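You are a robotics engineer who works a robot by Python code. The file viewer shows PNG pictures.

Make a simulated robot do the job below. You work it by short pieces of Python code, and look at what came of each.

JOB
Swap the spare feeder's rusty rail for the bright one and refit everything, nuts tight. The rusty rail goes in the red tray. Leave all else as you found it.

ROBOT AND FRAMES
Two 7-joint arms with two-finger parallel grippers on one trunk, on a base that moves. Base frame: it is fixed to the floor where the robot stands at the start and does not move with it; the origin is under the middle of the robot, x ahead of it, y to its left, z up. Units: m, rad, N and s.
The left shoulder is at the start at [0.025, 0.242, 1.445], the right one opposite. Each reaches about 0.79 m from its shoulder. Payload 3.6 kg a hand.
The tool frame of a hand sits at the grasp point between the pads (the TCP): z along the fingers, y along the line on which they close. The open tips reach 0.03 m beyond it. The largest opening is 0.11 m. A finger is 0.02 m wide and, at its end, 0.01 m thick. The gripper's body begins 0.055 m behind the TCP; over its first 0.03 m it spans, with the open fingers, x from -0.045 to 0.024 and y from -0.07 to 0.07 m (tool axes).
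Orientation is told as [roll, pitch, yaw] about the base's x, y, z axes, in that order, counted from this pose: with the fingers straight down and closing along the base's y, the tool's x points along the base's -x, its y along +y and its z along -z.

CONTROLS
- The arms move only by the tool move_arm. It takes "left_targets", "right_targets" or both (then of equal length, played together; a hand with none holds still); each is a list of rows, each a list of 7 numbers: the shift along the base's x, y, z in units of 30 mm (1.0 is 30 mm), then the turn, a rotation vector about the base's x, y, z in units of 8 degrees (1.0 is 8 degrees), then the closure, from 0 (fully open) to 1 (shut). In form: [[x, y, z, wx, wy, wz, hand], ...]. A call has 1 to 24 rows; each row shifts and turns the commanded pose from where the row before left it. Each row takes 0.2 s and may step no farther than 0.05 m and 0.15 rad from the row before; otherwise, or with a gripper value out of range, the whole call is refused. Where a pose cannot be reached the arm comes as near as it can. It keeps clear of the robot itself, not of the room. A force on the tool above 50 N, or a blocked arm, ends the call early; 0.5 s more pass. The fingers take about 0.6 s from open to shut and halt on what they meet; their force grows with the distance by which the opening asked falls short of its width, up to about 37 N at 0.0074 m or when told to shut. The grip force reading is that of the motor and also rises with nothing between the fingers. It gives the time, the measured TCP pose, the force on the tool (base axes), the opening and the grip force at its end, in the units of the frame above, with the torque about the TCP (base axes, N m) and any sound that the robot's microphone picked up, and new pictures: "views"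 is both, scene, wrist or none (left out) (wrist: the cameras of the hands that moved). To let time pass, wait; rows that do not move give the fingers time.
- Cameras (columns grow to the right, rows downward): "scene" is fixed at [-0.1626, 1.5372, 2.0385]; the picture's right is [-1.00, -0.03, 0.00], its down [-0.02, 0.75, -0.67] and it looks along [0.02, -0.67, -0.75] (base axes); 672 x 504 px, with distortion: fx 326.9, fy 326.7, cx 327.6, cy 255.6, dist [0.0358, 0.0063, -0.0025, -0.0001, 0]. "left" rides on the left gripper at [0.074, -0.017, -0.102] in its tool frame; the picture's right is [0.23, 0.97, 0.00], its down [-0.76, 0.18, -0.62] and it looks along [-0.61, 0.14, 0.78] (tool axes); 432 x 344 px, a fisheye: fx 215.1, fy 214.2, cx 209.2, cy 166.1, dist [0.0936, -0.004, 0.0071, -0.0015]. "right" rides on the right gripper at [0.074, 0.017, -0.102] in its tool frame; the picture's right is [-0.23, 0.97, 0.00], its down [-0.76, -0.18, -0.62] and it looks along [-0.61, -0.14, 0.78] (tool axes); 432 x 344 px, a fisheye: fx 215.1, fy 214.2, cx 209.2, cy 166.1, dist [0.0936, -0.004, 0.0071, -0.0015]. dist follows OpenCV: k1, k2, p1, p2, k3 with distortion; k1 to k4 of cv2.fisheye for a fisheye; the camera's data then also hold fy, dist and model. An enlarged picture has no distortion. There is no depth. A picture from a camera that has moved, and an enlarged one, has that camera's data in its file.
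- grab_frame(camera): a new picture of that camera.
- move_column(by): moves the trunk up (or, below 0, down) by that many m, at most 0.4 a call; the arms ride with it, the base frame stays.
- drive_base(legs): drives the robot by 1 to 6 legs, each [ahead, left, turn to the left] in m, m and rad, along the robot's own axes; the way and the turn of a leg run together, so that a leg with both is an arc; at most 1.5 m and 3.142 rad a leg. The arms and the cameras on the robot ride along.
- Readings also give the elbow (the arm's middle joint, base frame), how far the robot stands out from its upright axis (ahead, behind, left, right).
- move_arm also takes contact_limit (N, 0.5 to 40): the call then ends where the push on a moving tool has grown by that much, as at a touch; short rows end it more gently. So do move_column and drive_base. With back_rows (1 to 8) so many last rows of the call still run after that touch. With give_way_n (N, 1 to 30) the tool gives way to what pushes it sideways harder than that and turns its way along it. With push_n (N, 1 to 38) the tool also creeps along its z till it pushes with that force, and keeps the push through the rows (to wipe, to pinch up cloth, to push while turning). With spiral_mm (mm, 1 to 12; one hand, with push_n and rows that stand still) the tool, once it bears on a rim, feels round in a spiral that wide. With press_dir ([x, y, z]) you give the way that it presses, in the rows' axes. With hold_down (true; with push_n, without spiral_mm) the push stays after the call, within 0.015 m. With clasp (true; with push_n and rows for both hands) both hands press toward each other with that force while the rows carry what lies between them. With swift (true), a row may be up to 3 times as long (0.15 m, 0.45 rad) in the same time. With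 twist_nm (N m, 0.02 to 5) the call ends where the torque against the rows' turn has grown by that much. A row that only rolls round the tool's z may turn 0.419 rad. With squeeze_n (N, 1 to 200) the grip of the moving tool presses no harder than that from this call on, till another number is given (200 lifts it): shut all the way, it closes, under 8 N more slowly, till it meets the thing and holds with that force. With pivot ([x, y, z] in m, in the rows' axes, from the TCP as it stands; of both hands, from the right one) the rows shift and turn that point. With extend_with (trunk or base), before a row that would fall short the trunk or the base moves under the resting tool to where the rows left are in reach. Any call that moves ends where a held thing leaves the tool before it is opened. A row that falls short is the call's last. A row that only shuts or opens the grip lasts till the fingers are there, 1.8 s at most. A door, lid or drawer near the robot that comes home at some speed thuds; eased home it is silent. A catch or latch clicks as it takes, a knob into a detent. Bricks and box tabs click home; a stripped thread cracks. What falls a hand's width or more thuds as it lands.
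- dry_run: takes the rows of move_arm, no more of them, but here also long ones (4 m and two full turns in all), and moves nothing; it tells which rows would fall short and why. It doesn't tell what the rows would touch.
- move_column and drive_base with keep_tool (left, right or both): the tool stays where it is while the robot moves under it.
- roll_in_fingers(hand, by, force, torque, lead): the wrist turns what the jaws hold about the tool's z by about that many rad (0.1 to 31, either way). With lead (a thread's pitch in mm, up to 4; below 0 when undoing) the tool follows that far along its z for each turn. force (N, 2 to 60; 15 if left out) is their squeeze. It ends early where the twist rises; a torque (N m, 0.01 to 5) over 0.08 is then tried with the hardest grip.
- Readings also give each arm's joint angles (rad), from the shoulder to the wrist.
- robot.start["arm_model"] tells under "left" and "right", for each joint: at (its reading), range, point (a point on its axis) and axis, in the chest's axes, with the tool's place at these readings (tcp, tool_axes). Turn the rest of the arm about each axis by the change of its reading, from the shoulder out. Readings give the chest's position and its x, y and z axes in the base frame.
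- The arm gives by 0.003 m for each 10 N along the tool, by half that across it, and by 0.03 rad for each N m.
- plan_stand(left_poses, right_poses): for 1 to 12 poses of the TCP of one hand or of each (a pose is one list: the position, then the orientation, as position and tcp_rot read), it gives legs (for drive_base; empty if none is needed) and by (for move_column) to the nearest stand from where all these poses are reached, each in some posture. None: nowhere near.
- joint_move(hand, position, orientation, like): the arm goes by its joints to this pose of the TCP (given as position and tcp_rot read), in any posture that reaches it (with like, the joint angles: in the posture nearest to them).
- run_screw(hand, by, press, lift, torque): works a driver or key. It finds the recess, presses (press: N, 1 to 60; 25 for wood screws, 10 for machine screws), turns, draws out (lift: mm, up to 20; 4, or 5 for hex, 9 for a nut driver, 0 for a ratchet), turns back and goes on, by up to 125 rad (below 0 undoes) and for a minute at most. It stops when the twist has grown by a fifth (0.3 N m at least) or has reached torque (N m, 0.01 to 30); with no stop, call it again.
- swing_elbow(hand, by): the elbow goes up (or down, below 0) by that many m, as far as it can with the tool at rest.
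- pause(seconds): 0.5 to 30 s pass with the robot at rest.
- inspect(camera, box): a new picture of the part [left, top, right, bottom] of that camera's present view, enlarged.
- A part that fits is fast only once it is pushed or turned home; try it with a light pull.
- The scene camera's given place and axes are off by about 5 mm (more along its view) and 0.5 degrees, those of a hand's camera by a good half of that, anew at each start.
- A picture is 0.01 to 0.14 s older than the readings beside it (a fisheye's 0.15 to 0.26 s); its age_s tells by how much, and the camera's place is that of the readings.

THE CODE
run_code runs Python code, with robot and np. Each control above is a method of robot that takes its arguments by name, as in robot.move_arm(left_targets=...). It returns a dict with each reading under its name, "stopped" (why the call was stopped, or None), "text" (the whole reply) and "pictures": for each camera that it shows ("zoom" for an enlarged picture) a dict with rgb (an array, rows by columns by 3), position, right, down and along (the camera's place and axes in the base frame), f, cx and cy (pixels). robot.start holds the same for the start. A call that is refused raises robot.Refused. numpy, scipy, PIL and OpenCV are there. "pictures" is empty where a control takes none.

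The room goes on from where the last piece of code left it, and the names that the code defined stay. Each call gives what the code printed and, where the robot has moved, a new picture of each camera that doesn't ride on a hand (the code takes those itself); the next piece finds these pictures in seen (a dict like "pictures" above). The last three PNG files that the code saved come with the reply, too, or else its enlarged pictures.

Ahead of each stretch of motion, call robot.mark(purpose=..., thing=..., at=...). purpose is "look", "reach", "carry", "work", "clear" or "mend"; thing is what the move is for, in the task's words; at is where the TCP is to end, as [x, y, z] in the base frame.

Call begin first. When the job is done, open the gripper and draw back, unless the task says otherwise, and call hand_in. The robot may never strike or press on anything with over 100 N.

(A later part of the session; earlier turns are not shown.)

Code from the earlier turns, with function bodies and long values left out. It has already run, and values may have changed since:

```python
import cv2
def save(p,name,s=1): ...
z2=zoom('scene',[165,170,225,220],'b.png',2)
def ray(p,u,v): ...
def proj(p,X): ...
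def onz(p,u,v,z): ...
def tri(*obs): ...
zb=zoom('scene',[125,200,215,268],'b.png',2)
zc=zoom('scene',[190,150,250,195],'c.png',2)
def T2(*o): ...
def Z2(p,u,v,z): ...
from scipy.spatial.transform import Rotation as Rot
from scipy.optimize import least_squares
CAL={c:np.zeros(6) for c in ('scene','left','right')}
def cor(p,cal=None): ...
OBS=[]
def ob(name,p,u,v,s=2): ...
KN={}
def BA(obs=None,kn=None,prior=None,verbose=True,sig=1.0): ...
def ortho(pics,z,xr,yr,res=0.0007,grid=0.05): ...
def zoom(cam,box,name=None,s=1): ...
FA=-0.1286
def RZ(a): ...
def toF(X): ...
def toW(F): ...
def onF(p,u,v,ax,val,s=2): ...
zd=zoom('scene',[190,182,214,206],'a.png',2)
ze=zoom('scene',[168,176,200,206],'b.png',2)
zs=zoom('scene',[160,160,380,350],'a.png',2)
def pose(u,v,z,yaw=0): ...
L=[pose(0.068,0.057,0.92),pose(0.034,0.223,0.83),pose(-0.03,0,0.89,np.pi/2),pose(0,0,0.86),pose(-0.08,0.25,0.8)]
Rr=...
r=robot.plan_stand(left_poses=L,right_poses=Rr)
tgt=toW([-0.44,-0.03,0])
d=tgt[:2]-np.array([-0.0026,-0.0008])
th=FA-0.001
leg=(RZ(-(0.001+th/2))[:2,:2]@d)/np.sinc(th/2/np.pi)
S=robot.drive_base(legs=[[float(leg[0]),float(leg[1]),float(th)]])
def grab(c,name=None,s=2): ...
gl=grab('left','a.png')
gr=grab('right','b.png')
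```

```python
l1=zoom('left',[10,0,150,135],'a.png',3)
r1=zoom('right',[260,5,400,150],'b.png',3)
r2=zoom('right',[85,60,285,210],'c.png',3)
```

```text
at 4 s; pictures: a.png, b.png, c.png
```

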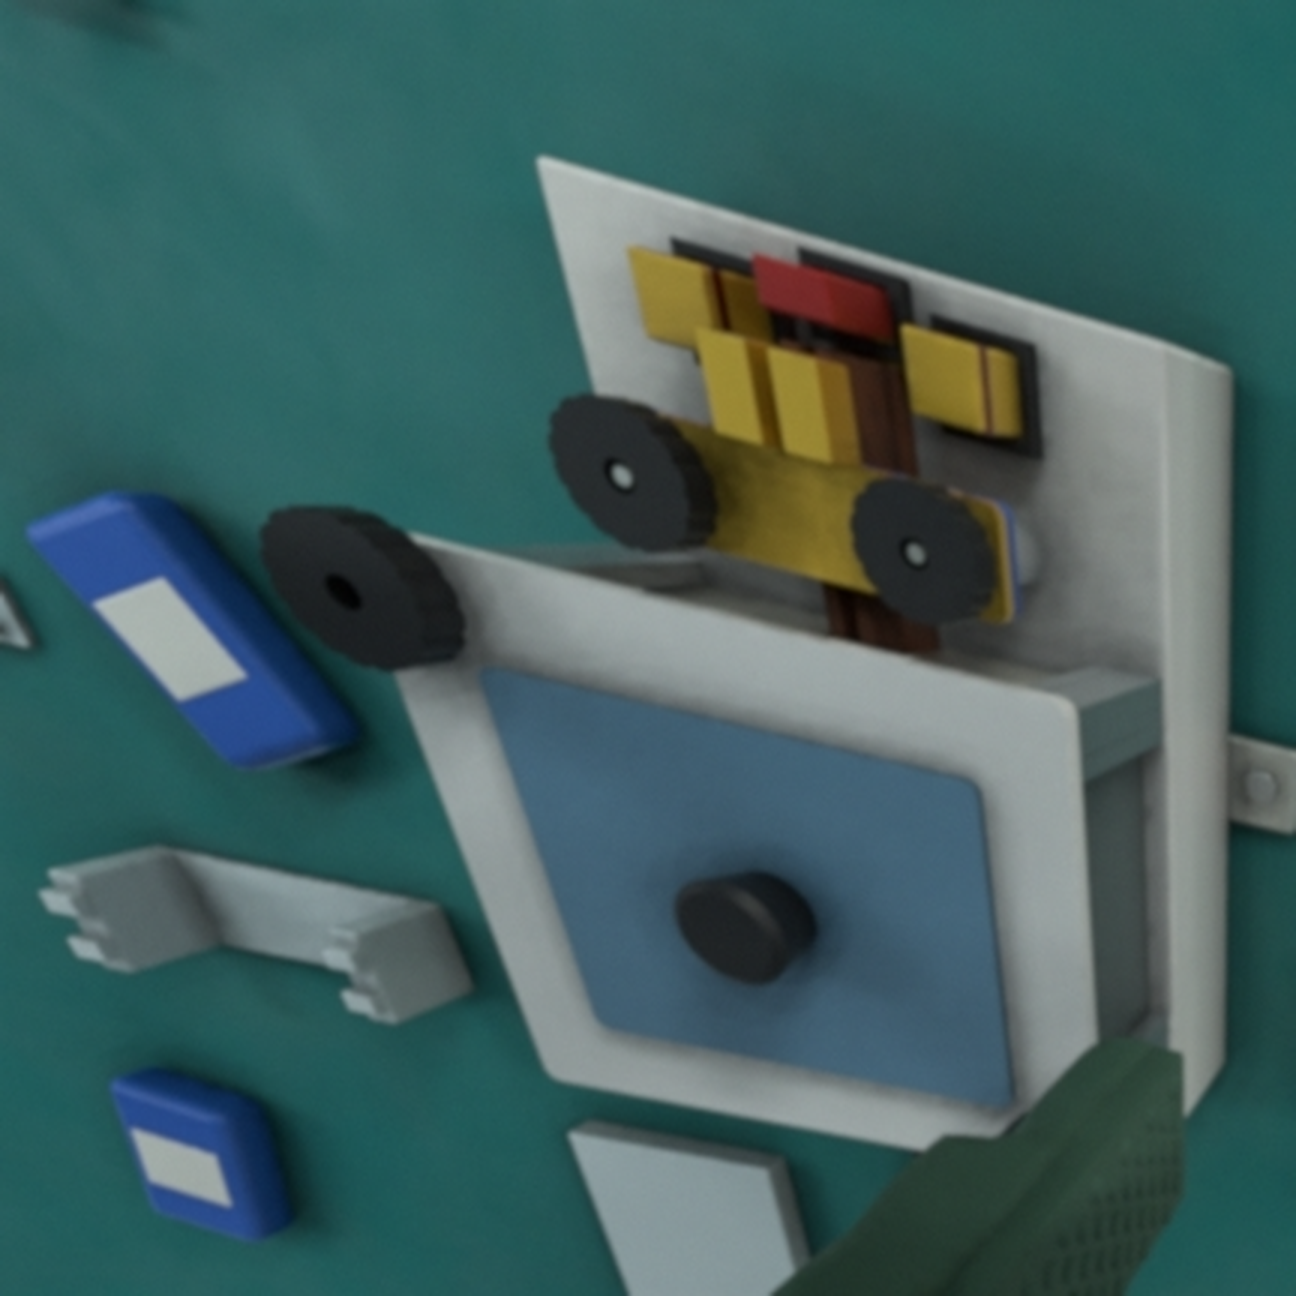

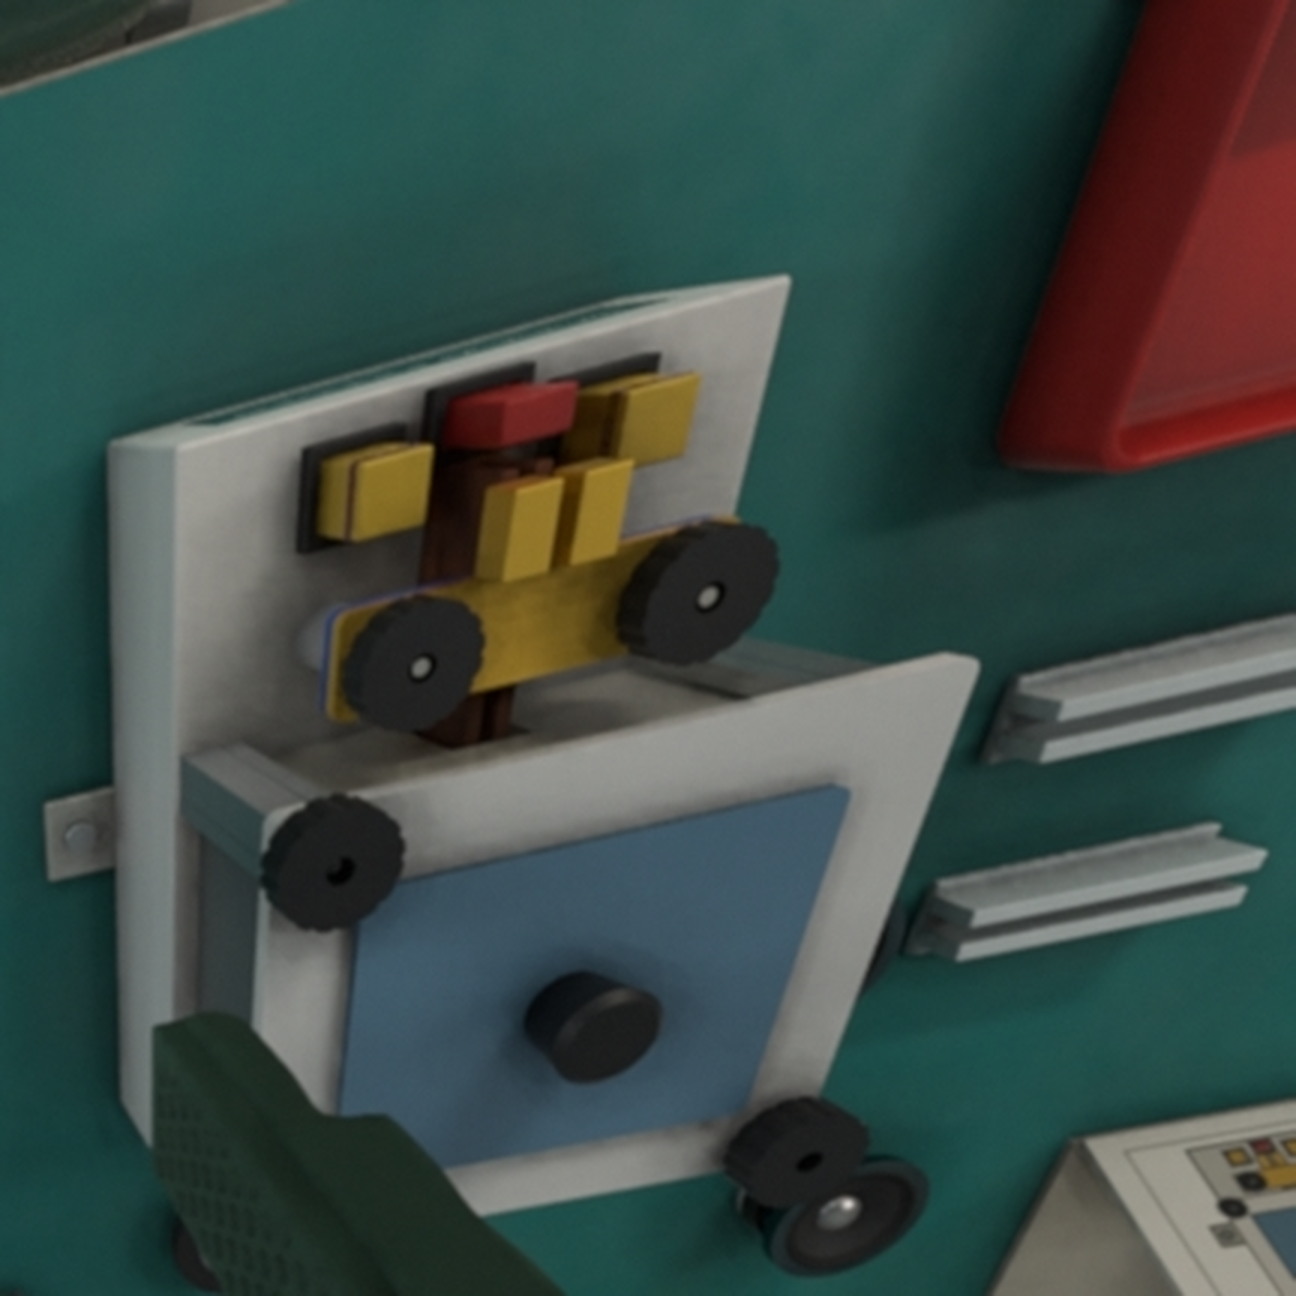

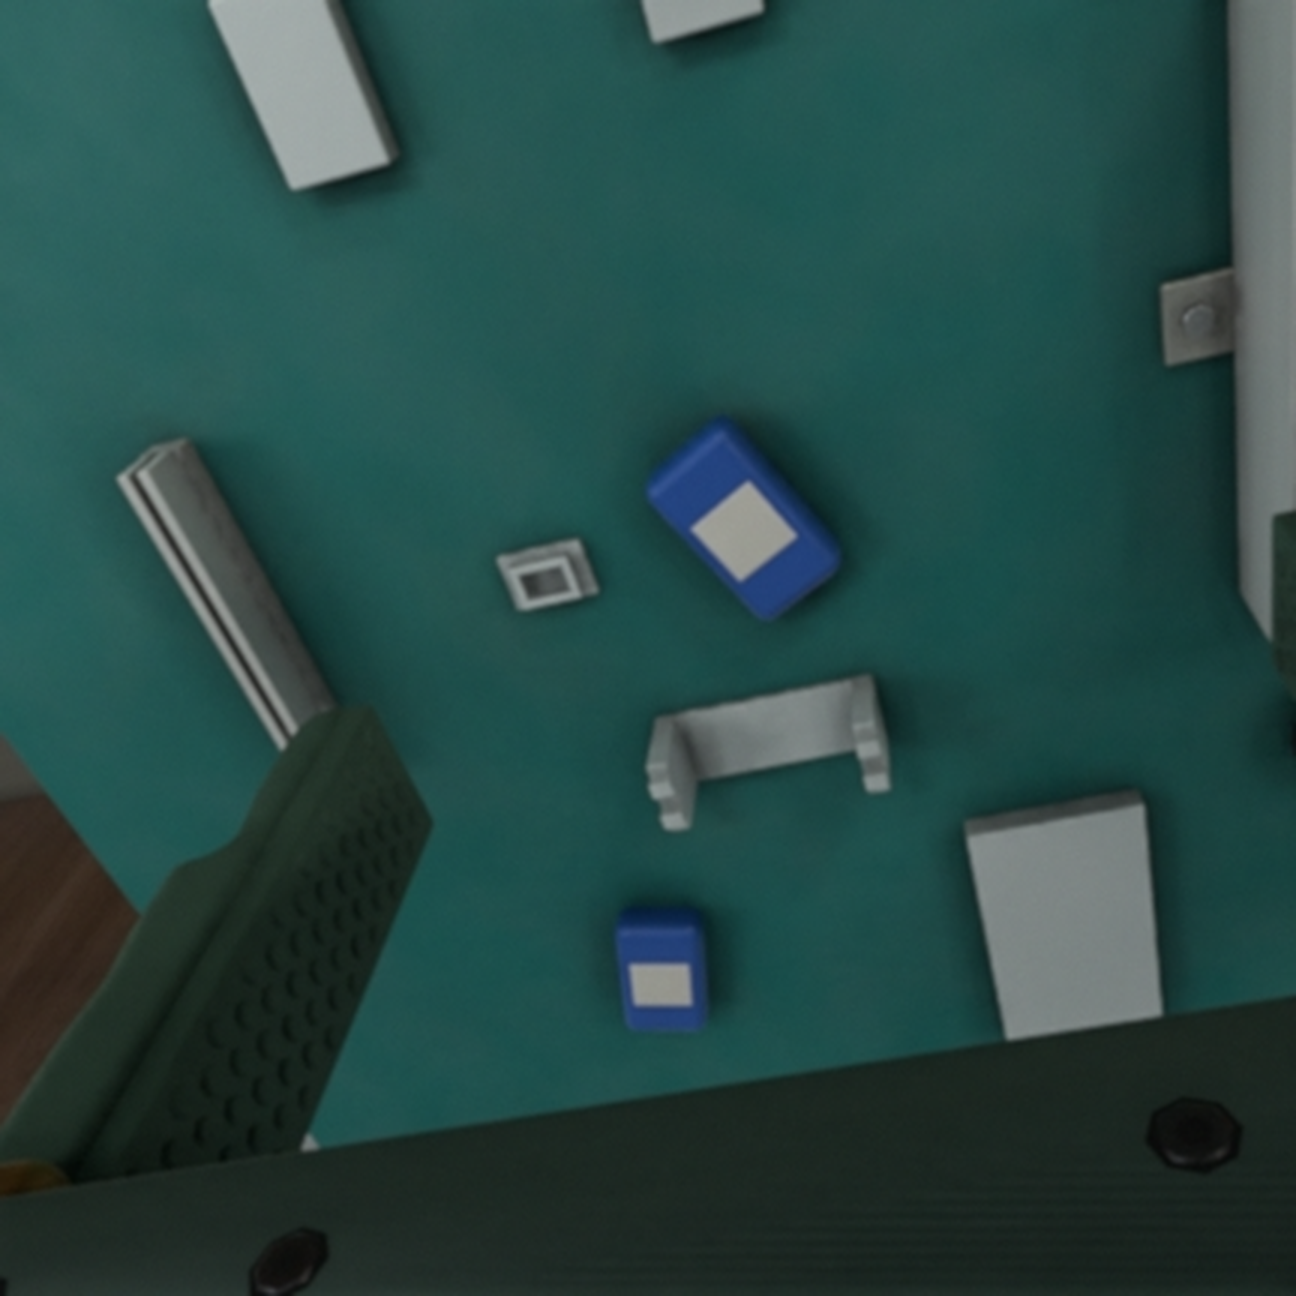

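```python
OBS0=list(OBS); OBS.clear(); KN.clear()
def obs(name,*a):
    for t in a:
        p=t[0]; ob(name,p,t[1],t[2],2 if p['cam']=='scene' else 3)
obs('bt',(l1,538,156),(r1,177,447),(z2,978,473))
obs('bt2',(l1,1165,346),(r1,790,276),(z2,806,742))
obs('bb2',(l1,1231,370),(z2,862,895))
obs('bb',(r1,108,442),(z2,1030,628))
obs('sR',(l1,622,476),(r1,422,666),(zd,555,355))
obs('sL',(l1,915,553),(r1,708,597),(zd,424,540))
obs('nF',(l1,344,592),(r1,341,870),(ze,1002,162))
obs('nB',(r1,810,1161),(ze,219,490))
obs('knob',(l1,728,932),(r1,610,1036),(ze,607,295))
obs('lidFR',(l1,480,669),(z2,626,261))
obs('lidFL',(l1,980,781),(r1,851,785),(z2,484,458))
obs('lidBL',(l1,1015,1108),(z2,236,434))
obs('lidBR',(l1,600,1025),(z2,383,236))
obs('frFL',(l1,1075,700),(r1,982,656),(ze,775,645))
obs('frBR',(l1,548,1077),(ze,520,149))
obs('yFR',(l1,697,329),(r1,514,488),(zd,661,449))
obs('yFL',(l1,815,357),(r1,634,460),(zd,612,524))
obs('yBL',(l1,830,462),(r1,613,555),(zd,534,516))
obs('redFR',(l1,754,256),(r1,500,397),(zd,750,543))
obs('tabL',(l1,1261,786),(z2,530,876))
obs('fb0',(l1,569,1134),(r2,967,836)); obs('fb1',(l1,770,1172),(r2,1144,803))
for i,(a,b,c) in enumerate([((95,603),(692,529),(350,675)),((165,577),(751,482),(354,724)),((247,678),(797,536),(271,734)),((183,702),(741,582),(266,686))]):
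    obs('bl%d'%i,(l1,*a),(r2,*b),(zc,*c))
obs('st1',(r1,1057,722),(zb,722,367)) if False else None
cal,P=BA(); CAL.update(cal)
for n in P: print(n,toF(P[n]))
```

```text
{'scene': array([ 0.0046, -0.008 , -0.0039, -0.0003, -0.    , -0.0028]), 'left': array([-0.0002,  0.0011,  0.0022, -0.0028,  0.0014,  0.0042]), 'right': array([-0.0003,  0.0013, -0.0022,  0.0005, -0.0024, -0.0063])}
bb [ 0.606  -0.0527  0.7524] [0.7, 0.5]
bb2 [0.6224 0.0729 0.7528] [0.1, 0.1]
bl0 [ 0.7021 -0.2467  0.7702] [0.3, 0.4, 0.3]
bl1 [ 0.694  -0.2225  0.7705] [0.5, 0.7, 0.5]
bl2 [ 0.7166 -0.2156  0.7708] [0.6, 0.2, 0.7]
bl3 [ 0.725  -0.2391  0.7705] [0.7, 0.3, 0.9]
bt [ 0.6061 -0.0526  0.8117] [0.4, 0.2, 0.8]
bt2 [0.6228 0.073  0.8106] [0.4, 0.3, 0.8]
fb0 [ 0.8619 -0.1997  0.7621] [0.2, 0.2]
fb1 [ 0.8715 -0.1302  0.7615] [0.3, 0.3]
frBR [ 0.7788 -0.0794  0.8862] [1.1, 0.6]
frFL [0.6838 0.0675 0.8866] [2.2, 2.0, 0.7]
knob [ 0.7306 -0.0053  0.9077] [0.4, 0.7, 0.5]
lidBL [0.7738 0.0369 0.8894] [0.6, 0.4]
lidBR [ 0.7611 -0.0554  0.8918] [0.6, 0.7]
lidFL [0.7    0.0463 0.8896] [1.1, 1.2, 1.5]
lidFR [ 0.6889 -0.0489  0.8884] [0.6, 0.9]
nB [0.7856 0.0453 0.9014] [0.2, 0.1]
nF [ 0.6764 -0.0558  0.9018] [0.4, 0.4, 0.1]
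redFR [0.6189 0.0021 0.8401] [1.0, 2.1, 0.5]
sL [0.6634 0.0317 0.8629] [0.3, 0.2, 0.2]
sR [ 0.6559 -0.0234  0.8629] [0.6, 0.2, 0.3]
tabL [0.7205 0.0719 0.7568] [0.1, 0.1]
yBL [0.65   0.016  0.8567] [0.9, 0.9, 0.5]
yFL [0.6344 0.0185 0.8572] [1.4, 0.4, 0.9]
yFR [ 0.6319 -0.0031  0.8573] [0.3, 1.4, 0.4]
bb [-0.0995 -0.0645  0.7524]
bb2 [-0.0994  0.0622  0.7528]
bl0 [ 0.0206 -0.2446  0.7702]
bl1 [ 0.0095 -0.2216  0.7705]
bl2 [ 0.031  -0.2118  0.7708]
bl3 [ 0.0424 -0.2341  0.7705]
bt [-0.0995 -0.0644  0.8117]
bt2 [-0.099   0.0623  0.8106]
fb0 [ 0.1731 -0.1774  0.7621]
fb1 [ 0.1737 -0.1073  0.7615]
frBR [ 0.0753 -0.0688  0.8862]
frFL [-0.0378  0.0647  0.8866]
knob [ 0.0179 -0.0015  0.9077]
lidBL [0.0553 0.0459 0.8894]
lidBR [ 0.0546 -0.0472  0.8918]
lidFL [-0.019   0.0458  0.8896]
lidFR [-0.0178 -0.0501  0.8884]
nB [0.066  0.0557 0.9014]
nF [-0.0294 -0.0586  0.9018]
redFR [-0.0938 -0.0085  0.8401]
sL [-0.0535  0.0266  0.8629]
sR [-0.0538 -0.029   0.8629]
tabL [-0.002   0.0738  0.7568]
yBL [-0.0648  0.0093  0.8567]
yFL [-0.0805  0.0098  0.8572]
yFR [-0.0803 -0.012   0.8573]
at 4 s; pictures: none, as the robot has not moved
```

```python
FO=toW([-0.002,-0.0012,0]); FA=-0.131
def orthoF(pics,z,ur,vr,res=0.0005,grid=0.05):
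    us=np.arange(ur[1],ur[0],-res); vs=np.arange(vr[1],vr[0],-res)
    V,U=np.meshgrid(vs,us); W=toW(np.stack([U,V,np.full_like(U,z)],-1).reshape(-1,3))
    out=np.zeros(U.shape+(3,),np.uint8)
    for p in pics:
        q=cor(p); uv=proj(q,W).reshape(U.shape+(2,)).astype(np.float32); h,w=p['rgb'].shape[:2]
        m=(uv[...,0]>1)&(uv[...,0]<w-2)&(uv[...,1]>1)&(uv[...,1]<h-2)&(((W-q['position'])@q['along']).reshape(U.shape)>0)
        out[m]=cv2.remap(p['rgb'],uv[...,0],uv[...,1],cv2.INTER_CUBIC)[m]
    if grid:
        ov=out.copy()
        for x in np.arange(np.ceil(ur[0]/grid)*grid,ur[1],grid):
            r=int(round((ur[1]-x)/res)); cv2.line(ov,(0,r),(out.shape[1],r),(255,255,0),1)
            for im in (out,ov): cv2.putText(im,'%.3f'%x,(2,r-2),0,0.42,(255,255,0),1)
        for y in np.arange(np.ceil(vr[0]/grid)*grid,vr[1],grid):
            c=int(round((vr[1]-y)/res)); cv2.line(ov,(c,0),(c,out.shape[0]),(255,255,0),1)
            for im in (out,ov): cv2.putText(im,'%.3f'%y,(c+2,12),0,0.42,(255,255,0),1)
        out=cv2.addWeighted(out,0.72,ov,0.28,0)
    return out
l2=zoom('left',[190,65,330,150]); r3=zoom('right',[100,5,215,70])
save(orthoF([gl,l2],0.751,(-0.18,0.25),(0,0.62)),'a.png')
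save(orthoF([gr,r2,r3],0.751,(-0.18,0.25),(-0.55,0.0)),'b.png')
H=np.pi/2
L=[pose(0.068,0.057,0.92),pose(0.034,0.223,0.84,-H),pose(-0.03,0,0.89,-H),pose(-0.03,0,0.99,-H),pose(0,0,0.86),pose(-0.08,0.25,0.8),pose(-0.07,0.52,0.78),pose(0.02,0.055,0.96)]
Rr=[pose(0.02,0,0.92),pose(-0.05,-0.028,0.88),pose(0.107,-0.227,0.82,H),pose(0.02,0,0.96,H),pose(-0.12,-0.2,0.79,H),pose(0.03,-0.39,0.79),pose(0,0,0.86),pose(0.11,-0.13,0.785)]
r=robot.plan_stand(left_poses=L,right_poses=Rr); print(r['text'])
```

```text
legs: []
by: -0.3
at 4 s; pictures: scene, a.png, b.png
```

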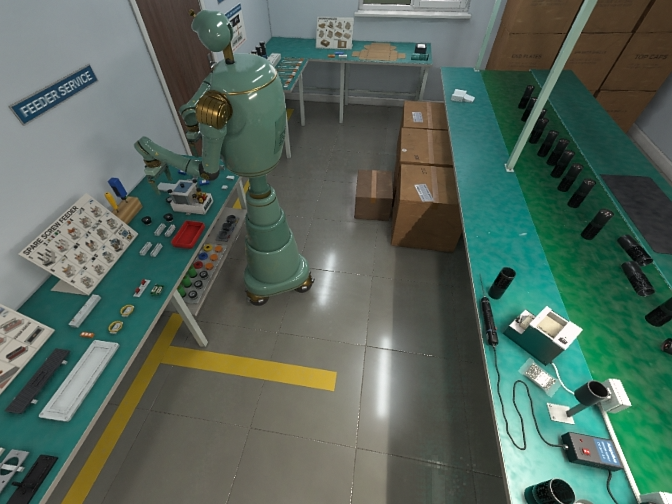

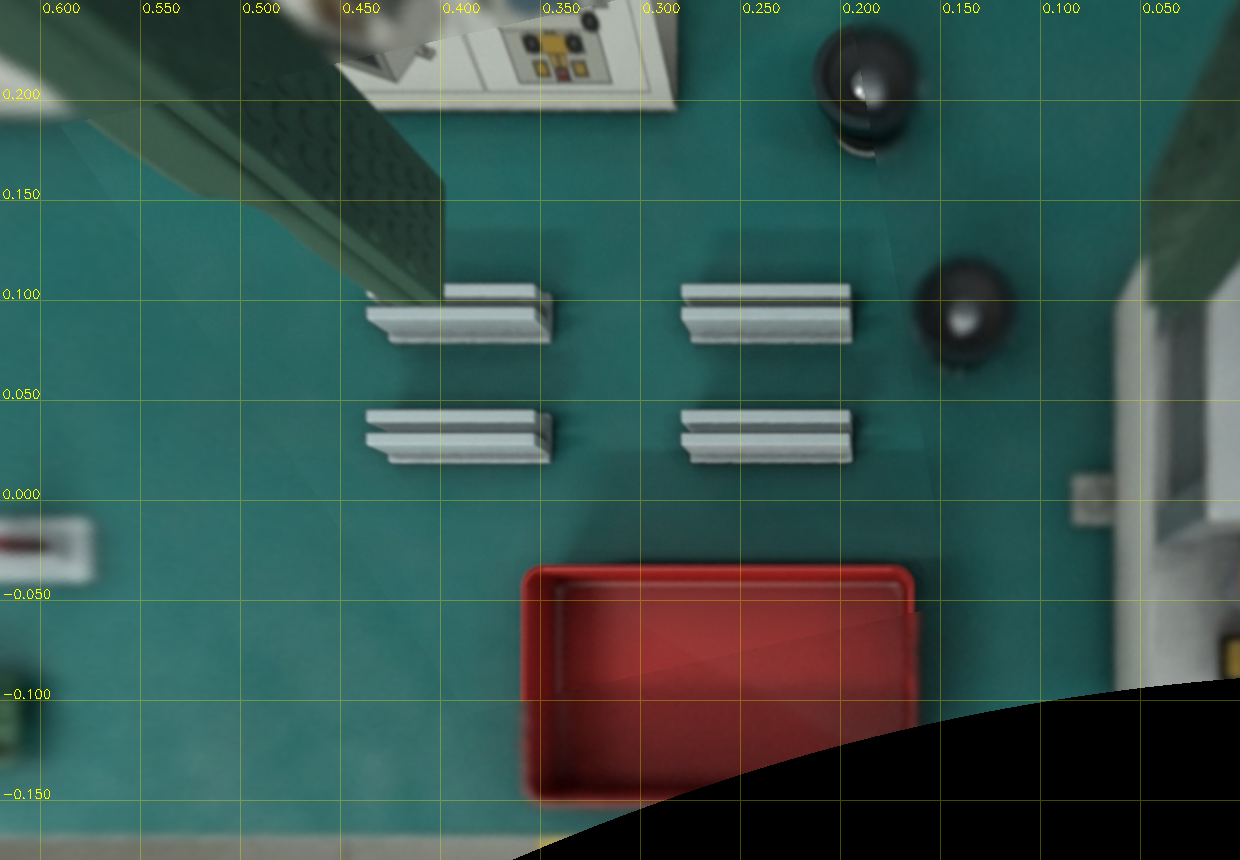

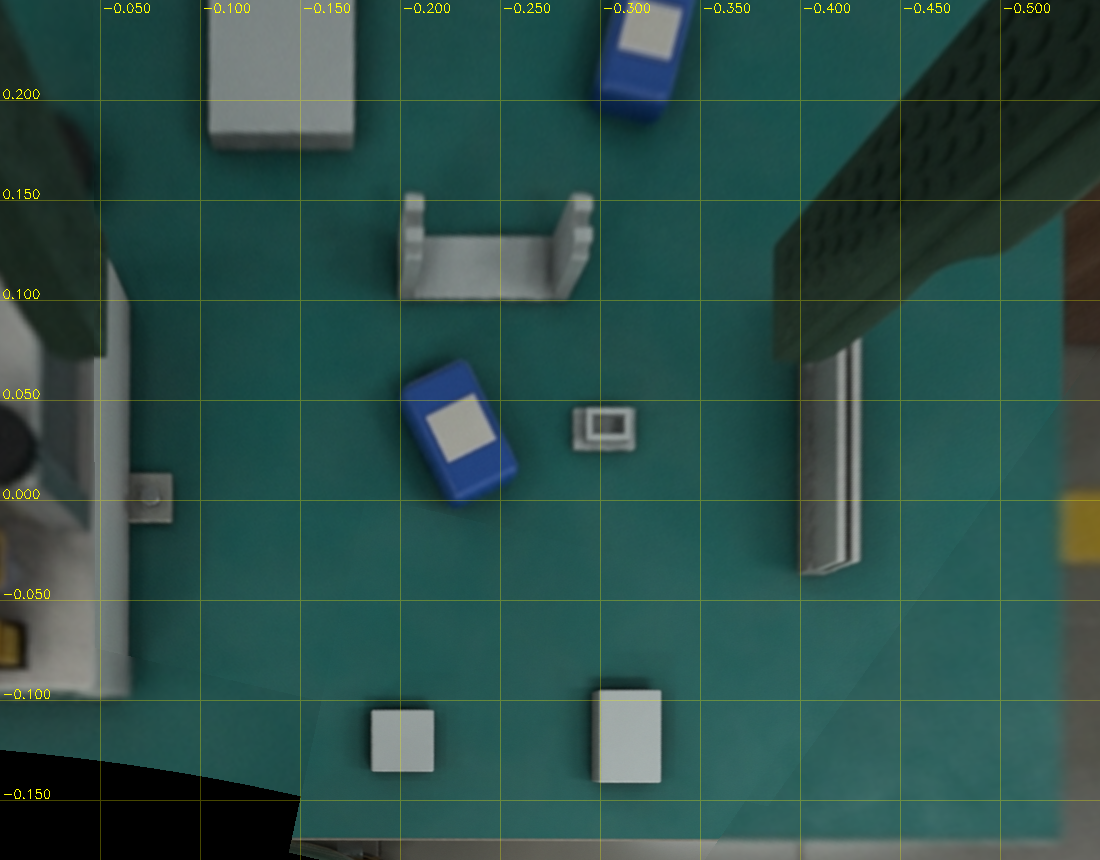

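```python
AM=robot.start['arm_model']
R0=np.diag([-1.,1,-1])
def Rt(rpy): return Rot.from_euler('xyz',rpy).as_matrix()@R0
def fk(hand,q,cp,cR):
    m=AM[hand]; R=np.eye(3); t=np.zeros(3); pts=[]
    for i in range(7):
        a=np.array(m['axis'][i]); a=a/np.linalg.norm(a); p=np.array(m['point'][i])
        pts.append(cp+cR@(R@p+t))
        Ri=Rot.from_rotvec(a*(q[i]-m['at'][i])).as_matrix()
        t=R@(p-Ri@p)+t; R=R@Ri
    return cp+cR@(R@np.array(m['tcp'])+t), cR@R@np.array(m['tool_axes']).T, pts
cp=np.array(S['chest position']); cR=np.array(S['chest axes']).T
for h in ('left','right'): print(fk(h,S[h+'_joint angles'],cp,cR)[0],S[h+'_position'])
def ik(hand,P,q0,cp,cR):
    Rg=Rt(P[3:]); rg=np.array(AM[hand]['range'])
    def f(q):
        p,R,_=fk(hand,q,cp,cR)
        return np.r_[(p-P[:3])*1000,Rot.from_matrix(R@Rg.T).as_rotvec()*200,0.3*(q-q0)]
    s=least_squares(f,np.clip(q0,rg[:,0]+.051,rg[:,1]-.051),bounds=(rg[:,0]+.05,rg[:,1]-.05),max_nfev=60)
    return s.x,np.linalg.norm(s.fun[:6])
for by in (-0.2,-0.25,-0.3):
    print('by',by)
    for h,PP in (('left',L),('right',Rr)):
        for Pq in PP:
            q,e=ik(h,np.array(Pq),np.array(S[h+'_joint angles']),cp+[0,0,by],cR)
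            print(h,np.round(toF(Pq[:3]),2),round(Pq[5]-FA,1),'err %.1f'%e,np.round(q,2),np.round(toF(fk(h,q,cp+[0,0,by],cR)[2][3]),2))
```

```text
[0.718  0.1844 1.0574] [0.7163, 0.1843, 1.057]
[ 0.6397 -0.1771  1.0458] [0.6395, -0.1763, 1.0445]
by -0.2
left [0.07 0.06 0.92] 0.0 err 0.0 [ 0.66 -0.28 -0.14  1.29  0.91 -2.59  1.29] [-0.2   0.12  1.02]
left [0.03 0.22 0.84] -1.6 err 0.0 [ 0.46  0.23 -0.25  1.45  1.18 -2.32 -0.49] [-0.25  0.28  0.98]
left [-0.03 -0.    0.89] -1.6 err 0.0 [ 0.43 -0.17 -0.53  1.6   1.29 -2.77  0.23] [-0.26  0.15  0.98]
left [-0.03 -0.    0.99] -1.6 err 0.0 [ 0.91  0.16 -0.97  1.73  2.14 -2.8   0.86] [-0.15  0.24  1.06]
left [0.   0.   0.86] 0.0 err 0.0 [ 0.43 -0.28 -0.36  1.4   0.83 -2.43  1.35] [-0.26  0.12  0.99]
left [-0.08  0.25  0.8 ] 0.0 err 0.0 [ 0.04  0.11  0.03  1.83  0.99 -2.36  0.88] [-0.36  0.25  0.94]
left [-0.07  0.52  0.78] 0.0 err 0.0 [ 0.21  0.53  0.34  1.19  1.04 -1.93  0.16] [-0.32  0.38  0.99]
left [0.02 0.06 0.96] 0.0 err 0.0 [ 0.81  0.19 -0.78  1.59  1.89 -2.72  2.05] [-0.17  0.25  1.04]
right [ 0.02 -0.    0.92] 0.0 err 0.0 [ 1.35  0.05 -1.69  1.25 -2.25  1.65 -2.4 ] [-0.1  -0.26  1.17]
right [-0.05 -0.03  0.88] 0.0 err 0.0 [ 1.26  0.19 -1.75  1.58 -2.38  1.61 -2.17] [-0.11 -0.3   1.14]
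right [ 0.11 -0.23  0.82] 1.6 err 95.9 [ 1.57  0.37 -2.52  1.48 -2.4   0.53 -2.95] [-0.11 -0.37  1.22]
right [ 0.02 -0.    0.96] 1.6 err 69.2 [ 2.05 -0.2  -2.52  1.71 -1.64  0.54 -2.95] [-0.12 -0.19  1.36]
right [-0.12 -0.2   0.79] 1.6 err 21.5 [ 1.51  0.41 -2.52  1.97 -2.51  0.88 -2.95] [-0.11 -0.38  1.2 ]
right [ 0.03 -0.39  0.79] 0.0 err 0.0 [ 1.19  0.8  -1.85  1.23 -1.97  1.12 -2.95] [-0.19 -0.48  1.15]
right [0.   0.   0.86] 0.0 err 0.0 [ 1.23  0.04 -1.73  1.23 -2.31  1.55 -2.34] [-0.11 -0.25  1.13]
right [ 0.11 -0.13  0.78] 0.0 err 0.1 [ 1.2  -0.05 -2.05  0.45 -1.66  1.21 -2.95] [-0.12 -0.23  1.12]
by -0.25
left [0.07 0.06 0.92] 0.0 err 0.0 [ 0.83  0.01 -0.56  1.36  1.71 -2.81  1.87] [-0.16  0.2   1.  ]
left [0.03 0.22 0.84] -1.6 err 0.0 [ 0.49  0.17 -0.15  1.56  1.37 -2.68 -0.27] [-0.24  0.26  0.93]
left [-0.03 -0.    0.89] -1.6 err 0.0 [ 0.71  0.08 -0.84  1.68  1.88 -2.81  0.69] [-0.19  0.22  0.97]
left [-0.03 -0.    0.99] -1.6 err 0.0 [ 1.1   0.2  -1.04  1.75  2.32 -2.74  0.94] [-0.12  0.25  1.06]
left [0.   0.   0.86] 0.0 err 0.0 [ 0.46 -0.34 -0.31  1.5   1.04 -2.77  1.57] [-0.25  0.1   0.95]
left [-0.08  0.25  0.8 ] 0.0 err 0.0 [ 0.1  -0.05  0.16  1.95  1.13 -2.76  1.02] [-0.35  0.2   0.89]
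left [-0.07  0.52  0.78] 0.0 err 0.0 [ 0.22  0.51  0.43  1.35  1.14 -2.2   0.3 ] [-0.32  0.38  0.94]
left [0.02 0.06 0.96] 0.0 err 0.0 [ 1.03  0.29 -0.95  1.63  2.1  -2.63  2.15] [-0.13  0.28  1.05]
right [ 0.02 -0.    0.92] 0.0 err 0.0 [ 1.45  0.07 -1.67  1.32 -2.2   1.73 -2.41] [-0.09 -0.26  1.15]
right [-0.05 -0.03  0.88] 0.0 err 0.0 [ 1.36  0.21 -1.71  1.67 -2.32  1.69 -2.17] [-0.1  -0.31  1.12]
right [ 0.11 -0.23  0.82] 1.6 err 100.7 [ 1.69  0.4  -2.52  1.61 -2.37  0.6  -2.95] [-0.11 -0.38  1.2 ]
right [ 0.02 -0.    0.96] 1.6 err 77.7 [ 2.19 -0.19 -2.49  1.79 -1.57  0.52 -2.95] [-0.14 -0.19  1.35]
right [-0.12 -0.2   0.79] 1.6 err 23.7 [ 1.66  0.43 -2.52  2.11 -2.45  0.93 -2.95] [-0.11 -0.38  1.19]
right [ 0.03 -0.39  0.79] 0.0 err 0.0 [ 1.26  0.89 -1.79  1.38 -2.05  1.26 -2.95] [-0.2  -0.49  1.12]
right [0.   0.   0.86] 0.0 err 0.0 [ 1.33  0.07 -1.7   1.34 -2.28  1.64 -2.33] [-0.1  -0.26  1.11]
right [ 0.11 -0.13  0.78] 0.0 err 0.0 [ 1.21  0.13 -1.66  0.78 -2.16  1.44 -2.86] [-0.11 -0.28  1.08]
by -0.3
left [0.07 0.06 0.92] 0.0 err 0.0 [ 1.04  0.17 -0.81  1.4   2.02 -2.72  2.01] [-0.13  0.24  1.  ]
left [0.03 0.22 0.84] -1.6 err 0.0 [ 0.61  0.39 -0.38  1.64  1.85 -2.81  0.12] [-0.21  0.32  0.92]
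left [-0.03 -0.    0.89] -1.6 err 0.0 [ 0.91  0.16 -0.97  1.73  2.14 -2.8   0.86] [-0.15  0.24  0.96]
left [-0.03 -0.    0.99] -1.6 err 0.0 [ 1.27  0.22 -1.09  1.74  2.47 -2.71  0.98] [-0.1   0.25  1.06]
left [0.   0.   0.86] 0.0 err 0.0 [ 0.83  0.08 -0.86  1.57  1.88 -2.73  2.17] [-0.16  0.22  0.94]
left [-0.08  0.25  0.8 ] 0.0 err 11.7 [ 0.23 -0.35  0.38  2.06  0.78 -2.81  0.68] [-0.31  0.12  0.86]
left [-0.07  0.52  0.78] 0.0 err 0.0 [ 0.28  0.48  0.51  1.47  1.29 -2.52  0.47] [-0.31  0.37  0.89]
left [0.02 0.06 0.96] 0.0 err 0.0 [ 1.21  0.33 -1.05  1.64  2.27 -2.58  2.2 ] [-0.11  0.29  1.05]
right [ 0.02 -0.    0.92] 0.0 err 0.0 [ 1.55  0.08 -1.64  1.36 -2.16  1.81 -2.43] [-0.09 -0.27  1.13]
right [-0.05 -0.03  0.88] 0.0 err 0.0 [ 1.46  0.22 -1.67  1.72 -2.26  1.76 -2.18] [-0.1  -0.31  1.1 ]
right [ 0.11 -0.23  0.82] 1.6 err 107.1 [ 1.82  0.43 -2.52  1.72 -2.34  0.65 -2.95] [-0.12 -0.38  1.19]
right [ 0.02 -0.    0.96] 1.6 err 88.4 [ 2.29 -0.13 -2.42  1.86 -1.57  0.58 -2.95] [-0.16 -0.21  1.33]
right [-0.12 -0.2   0.79] 1.6 err 26.6 [ 1.82  0.43 -2.52  2.23 -2.35  0.95 -2.95] [-0.12 -0.38  1.19]
right [ 0.03 -0.39  0.79] 0.0 err 0.0 [ 1.4   0.95 -1.84  1.49 -2.03  1.35 -2.95] [-0.21 -0.51  1.1 ]
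right [0.   0.   0.86] 0.0 err 0.0 [ 1.43  0.09 -1.68  1.41 -2.23  1.72 -2.34] [-0.1  -0.27  1.09]
right [ 0.11 -0.13  0.78] 0.0 err 0.0 [ 1.31  0.2  -1.67  0.96 -2.16  1.54 -2.81] [-0.11 -0.3   1.06]
at 4 s; pictures: none, as the robot has not moved
```

```python
def st(r):
    global S
    S=r; return r
def tcp(h,r=None):
    r=r or S
    return toF(r[h+'_position']), Rt(r[h+'_tcp_rot'])
def rpyF(h,r=None):
    r=r or S; a=np.array(r[h+'_tcp_rot'],float); a[2]-=FA; return a
def RF(yaw,roll=0,pitch=0): return RZ(FA)@Rot.from_euler('xyz',[roll,pitch,0]).as_matrix()@RZ(yaw)@R0
def show(h=None,r=None):
    r=r or S
    for k in ([h] if h else ['left','right']):
        print(k,'F',tcp(k,r)[0],'rot',np.round(rpyF(k,r),3),'w',r[k+'_width'],'g',r[k+'_grip_force'],'f',np.round(np.array(r[k+'_ft_force'])@RZ(FA),1),'tq',r[k+'_wrist_torque'],'q',np.round(r[k+'_joint angles'],2))
    if r.get('stopped'): print('STOPPED',r['stopped'])
    for ln in r['text'].split('\n'):
        if not ln.startswith(('left_','right_','time','trunk travel','robot x','stands out','chest')): print('  |',ln)
G={'left':0.,'right':0.}
def clo(w): return float(np.clip(1-w/0.11,0,1))
def mkrows(h,wps,start=None):
    # wps: (u,v,z,yaw or R or None, opening or None, step[m])
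    p,R=start or tcp(h); g=G[h]; rows=[]
    for wp in wps:
        wp=list(wp)+[None]*(6-len(wp))
        p1=np.array([p[i] if wp[i] is None else wp[i] for i in range(3)],float)
        R1=R if wp[3] is None else (RF(wp[3]) if np.isscalar(wp[3]) else wp[3])
        g1=g if wp[4] is None else clo(wp[4]); step=wp[5] or 0.04
        rv=Rot.from_matrix(R1@R.T).as_rotvec(); d=RZ(FA)@(p1-p)
        n=max(1,int(np.ceil(max(np.linalg.norm(d)/step,np.linalg.norm(rv)/0.145)-1e-6)))
        for i in range(n): rows.append([float(x) for x in np.r_[d/n/0.03,rv/n/np.radians(8),g+(g1-g)*(i+1)/n]])
        p,R,g=p1,R1,g1
    return rows,g
def mv(left=None,right=None,quiet=False,**kw):
    rr={}
    for h,w in (('left',left),('right',right)):
        if w is not None: rr[h]=mkrows(h,w)[0]
    n=max(len(x) for x in rr.values())
    for h in rr: rr[h]+=[[0.]*6+[rr[h][-1][6]]]*(n-len(rr[h]))
    k=int(np.ceil(n/24)); m=int(np.ceil(n/k))
    for i in range(0,n,m):
        st(robot.move_arm(**{h+'_targets':rr[h][i:i+m] for h in rr},**kw))
        for h in rr: G[h]=rr[h][i:i+m][-1][6]
        if S['stopped']: break
    if not quiet:
        show(list(rr)[0] if len(rr)==1 else None)
    return S
def mark(purpose,thing,F): robot.mark(purpose=purpose,thing=thing,at=[round(float(x),4) for x in toW(F)])
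mark('reach','lid',[0.02,0,0.9215])
st(robot.move_column(by=-0.22,keep_tool='both')); show()
mv(right=[(0.0,-0.06,1.01,0,0.07),(0.02,0,0.965,0,0.05,0.025)])
g=grab('right','a.png'); r4=zoom('right',[150,20,320,190],'b.png',3)
```

```text
left F [-0.0188  0.1862  1.0569] rot [ 0.001  0.001 -0.003] w 0.1101 g 0.0 f [0.3 0.1 0.6] tq [-0.01, 0.01, 0.02] q [ 0.3  -0.14  0.04  1.76  1.03 -2.75  1.12]
right F [-0.0482 -0.1816  1.045 ] rot [-0.001  0.    -0.004] w 0.1099 g 0.1 f [-0.3 -0.1  0. ] tq [-0.02, 0.0, 0.02] q [ 1.25  0.63 -1.78  1.81 -2.38  1.48 -2.3 ]
  | left hand out of reach, approached as far as the arm can: row 1
right F [0.0195 0.0008 0.9651] rot [0.001 0.003 0.   ] w 0.05 g 0.0 f [ 0.1  0.1 -0.2] tq [-0.02, 0.01, 0.03] q [ 1.09 -0.11 -1.76  0.83 -2.26  1.36 -2.48]
  | right joints allow a turn about the tool's z of: [5.585, -0.524]
at 7 s; pictures: scene, a.png, b.png
```

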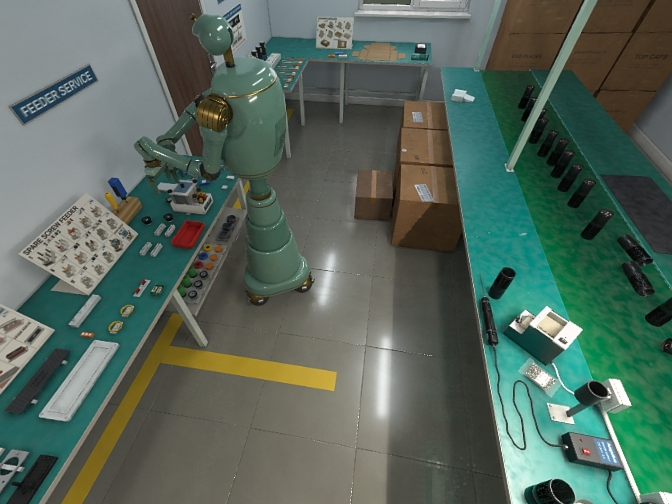

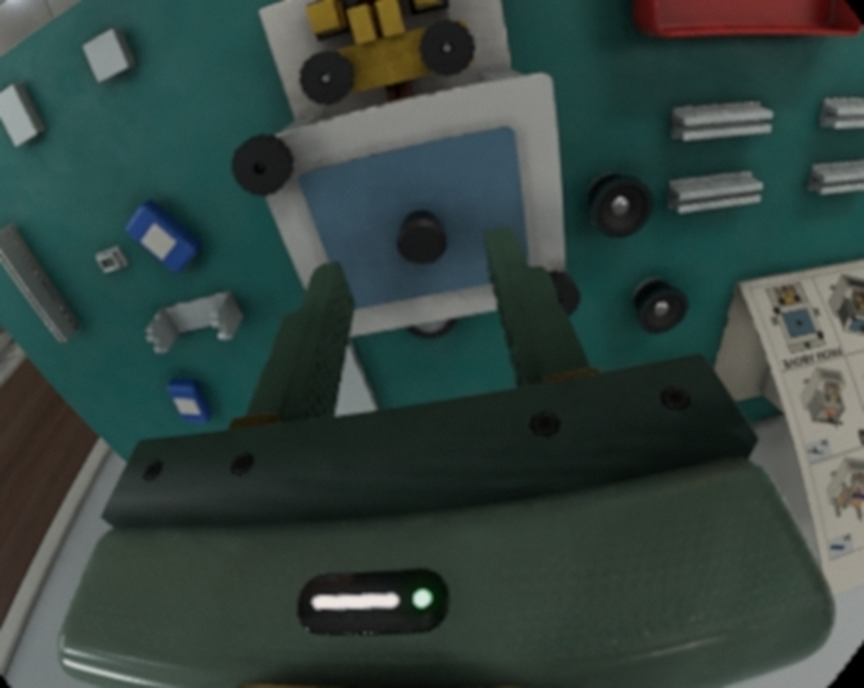

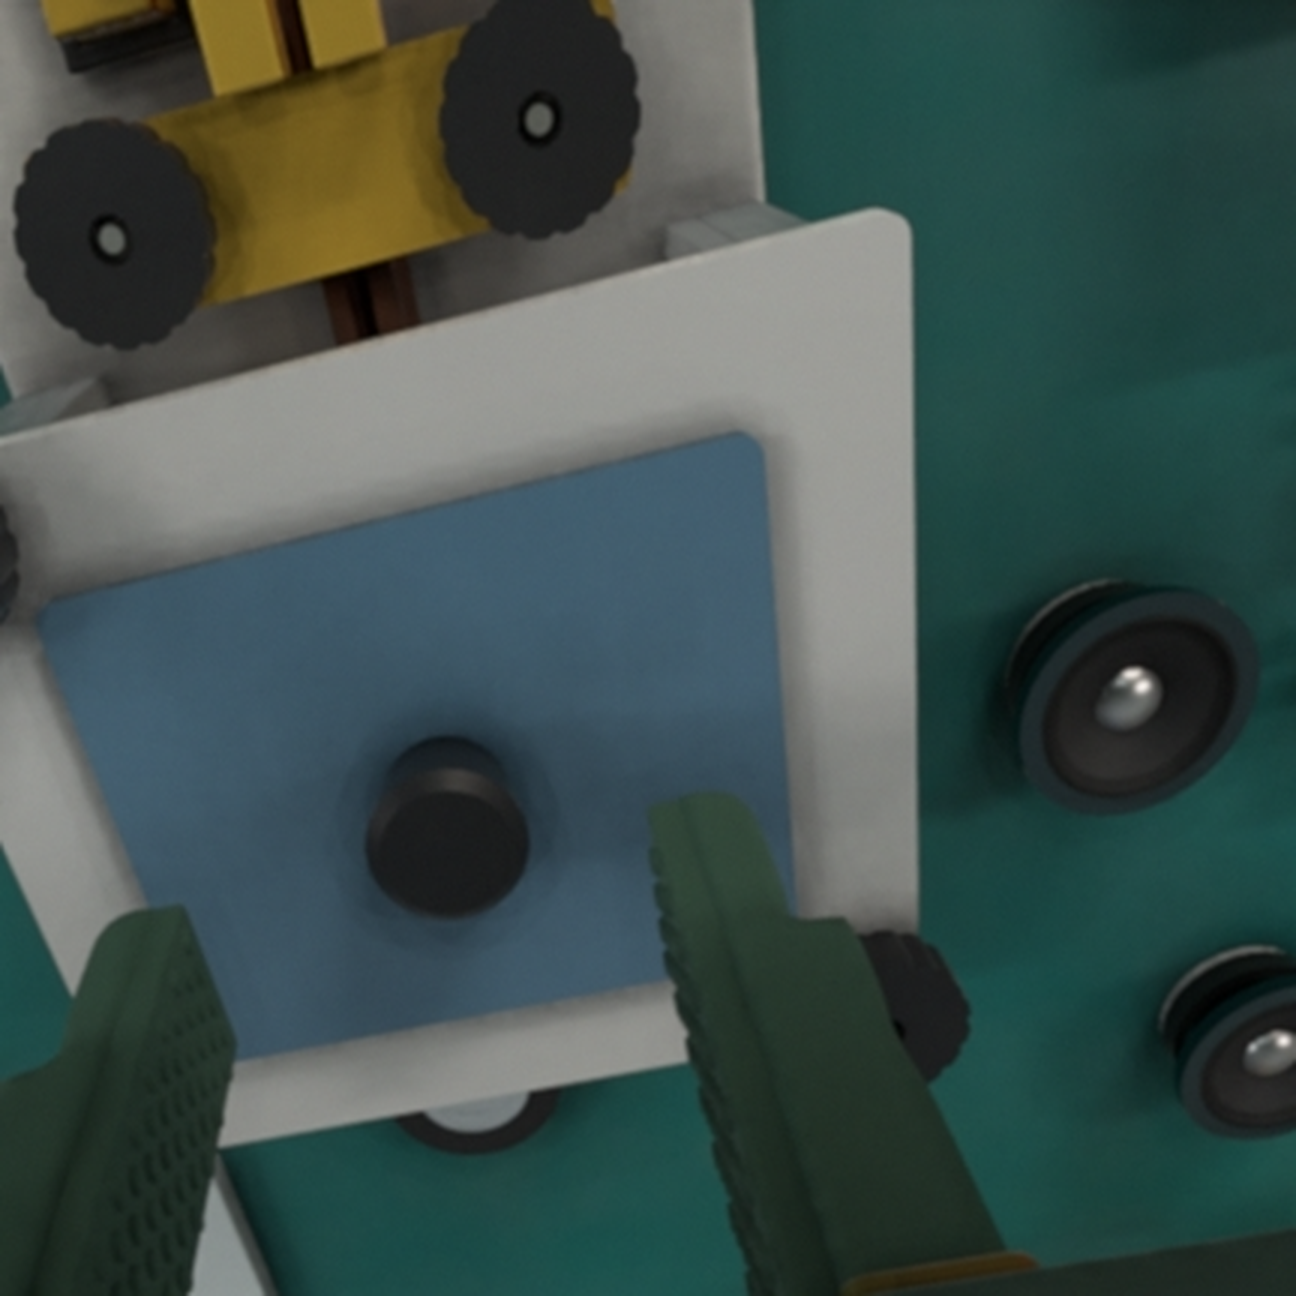

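```python
print(S['chest position'],S['trunk travel left (down, up)'],S['robot x, y, heading'])
r5=zoom('right',[100,10,220,130],'a.png',3)
obs('sR',(r4,111,238)); obs('sL',(r4,539,119)); obs('knob',(r4,447,855))
obs('lidFL',(r4,762,426)); obs('lidFR',(r4,36,605)); obs('yBL',(r4,385,50))
cal,P=BA(verbose=False); CAL.update(cal); print(cal)
for n in P: print(n,toF(P[n]))
print([onF(r4,x,845,2,0.903,3) for x in (366,529)])
# fingertips in the picture
def toolpts(h,pts,r=None):
    r=r or S; return np.array(r[h+'_position'])+np.array(pts)@Rt(r[h+'_tcp_rot']).T
print((proj(cor(r4),toolpts('right',[[.01,-.025,.03],[-.01,-.025,.03],[.01,.025,.03],[-.01,.025,.03]]))+.5)*3)
```

```text
[0.2889, 0.0264, 1.4327] [-0.545, 0.218] [0.2823, 0.025, -0.131]
{'scene': array([ 0.0009, -0.0061, -0.0049,  0.0028,  0.0018, -0.0259]), 'left': array([-0.0003,  0.0035,  0.0032, -0.0007,  0.0025,  0.0082]), 'right': array([ 0.0025,  0.0054, -0.0006, -0.0017, -0.0012, -0.0025])}
bb [-0.0949 -0.0628  0.7442]
bb2 [-0.095   0.0656  0.7452]
bl0 [ 0.0277 -0.2456  0.7608]
bl1 [ 0.0163 -0.2223  0.7613]
bl2 [ 0.0381 -0.2123  0.7616]
bl3 [ 0.0498 -0.2349  0.7611]
bt [-0.0948 -0.0628  0.8041]
bt2 [-0.0947  0.0658  0.8039]
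fb0 [ 0.1821 -0.1767  0.7532]
fb1 [ 0.1824 -0.1055  0.7529]
frBR [ 0.0825 -0.0671  0.8793]
frFL [-0.0326  0.0682  0.8808]
knob [0.0245 0.001  0.9016]
lidBL [0.0618 0.0493 0.8833]
lidBR [ 0.0614 -0.0452  0.8852]
lidFL [-0.0137  0.0491  0.8835]
lidFR [-0.0138 -0.0456  0.8842]
nB [0.0727 0.0593 0.8955]
nF [-0.0234 -0.0571  0.8953]
redFR [-0.089  -0.0061  0.8333]
sL [-0.0484  0.0295  0.8565]
sR [-0.0485 -0.027   0.8563]
tabL [0.0036 0.0776 0.749 ]
yBL [-0.0595  0.0121  0.8501]
yFL [-0.0757  0.0124  0.8507]
yFR [-0.0753 -0.0097  0.8507]
[array([ 0.0203, -0.009 ,  0.903 ]), array([0.0251, 0.0119, 0.903 ])]
[[ 197.698   917.913 ]
 [ 253.1446 1062.2188]
 [ 649.7475  823.4636]
 [ 672.3411  981.4825]]
at 7 s; pictures: a.png
```

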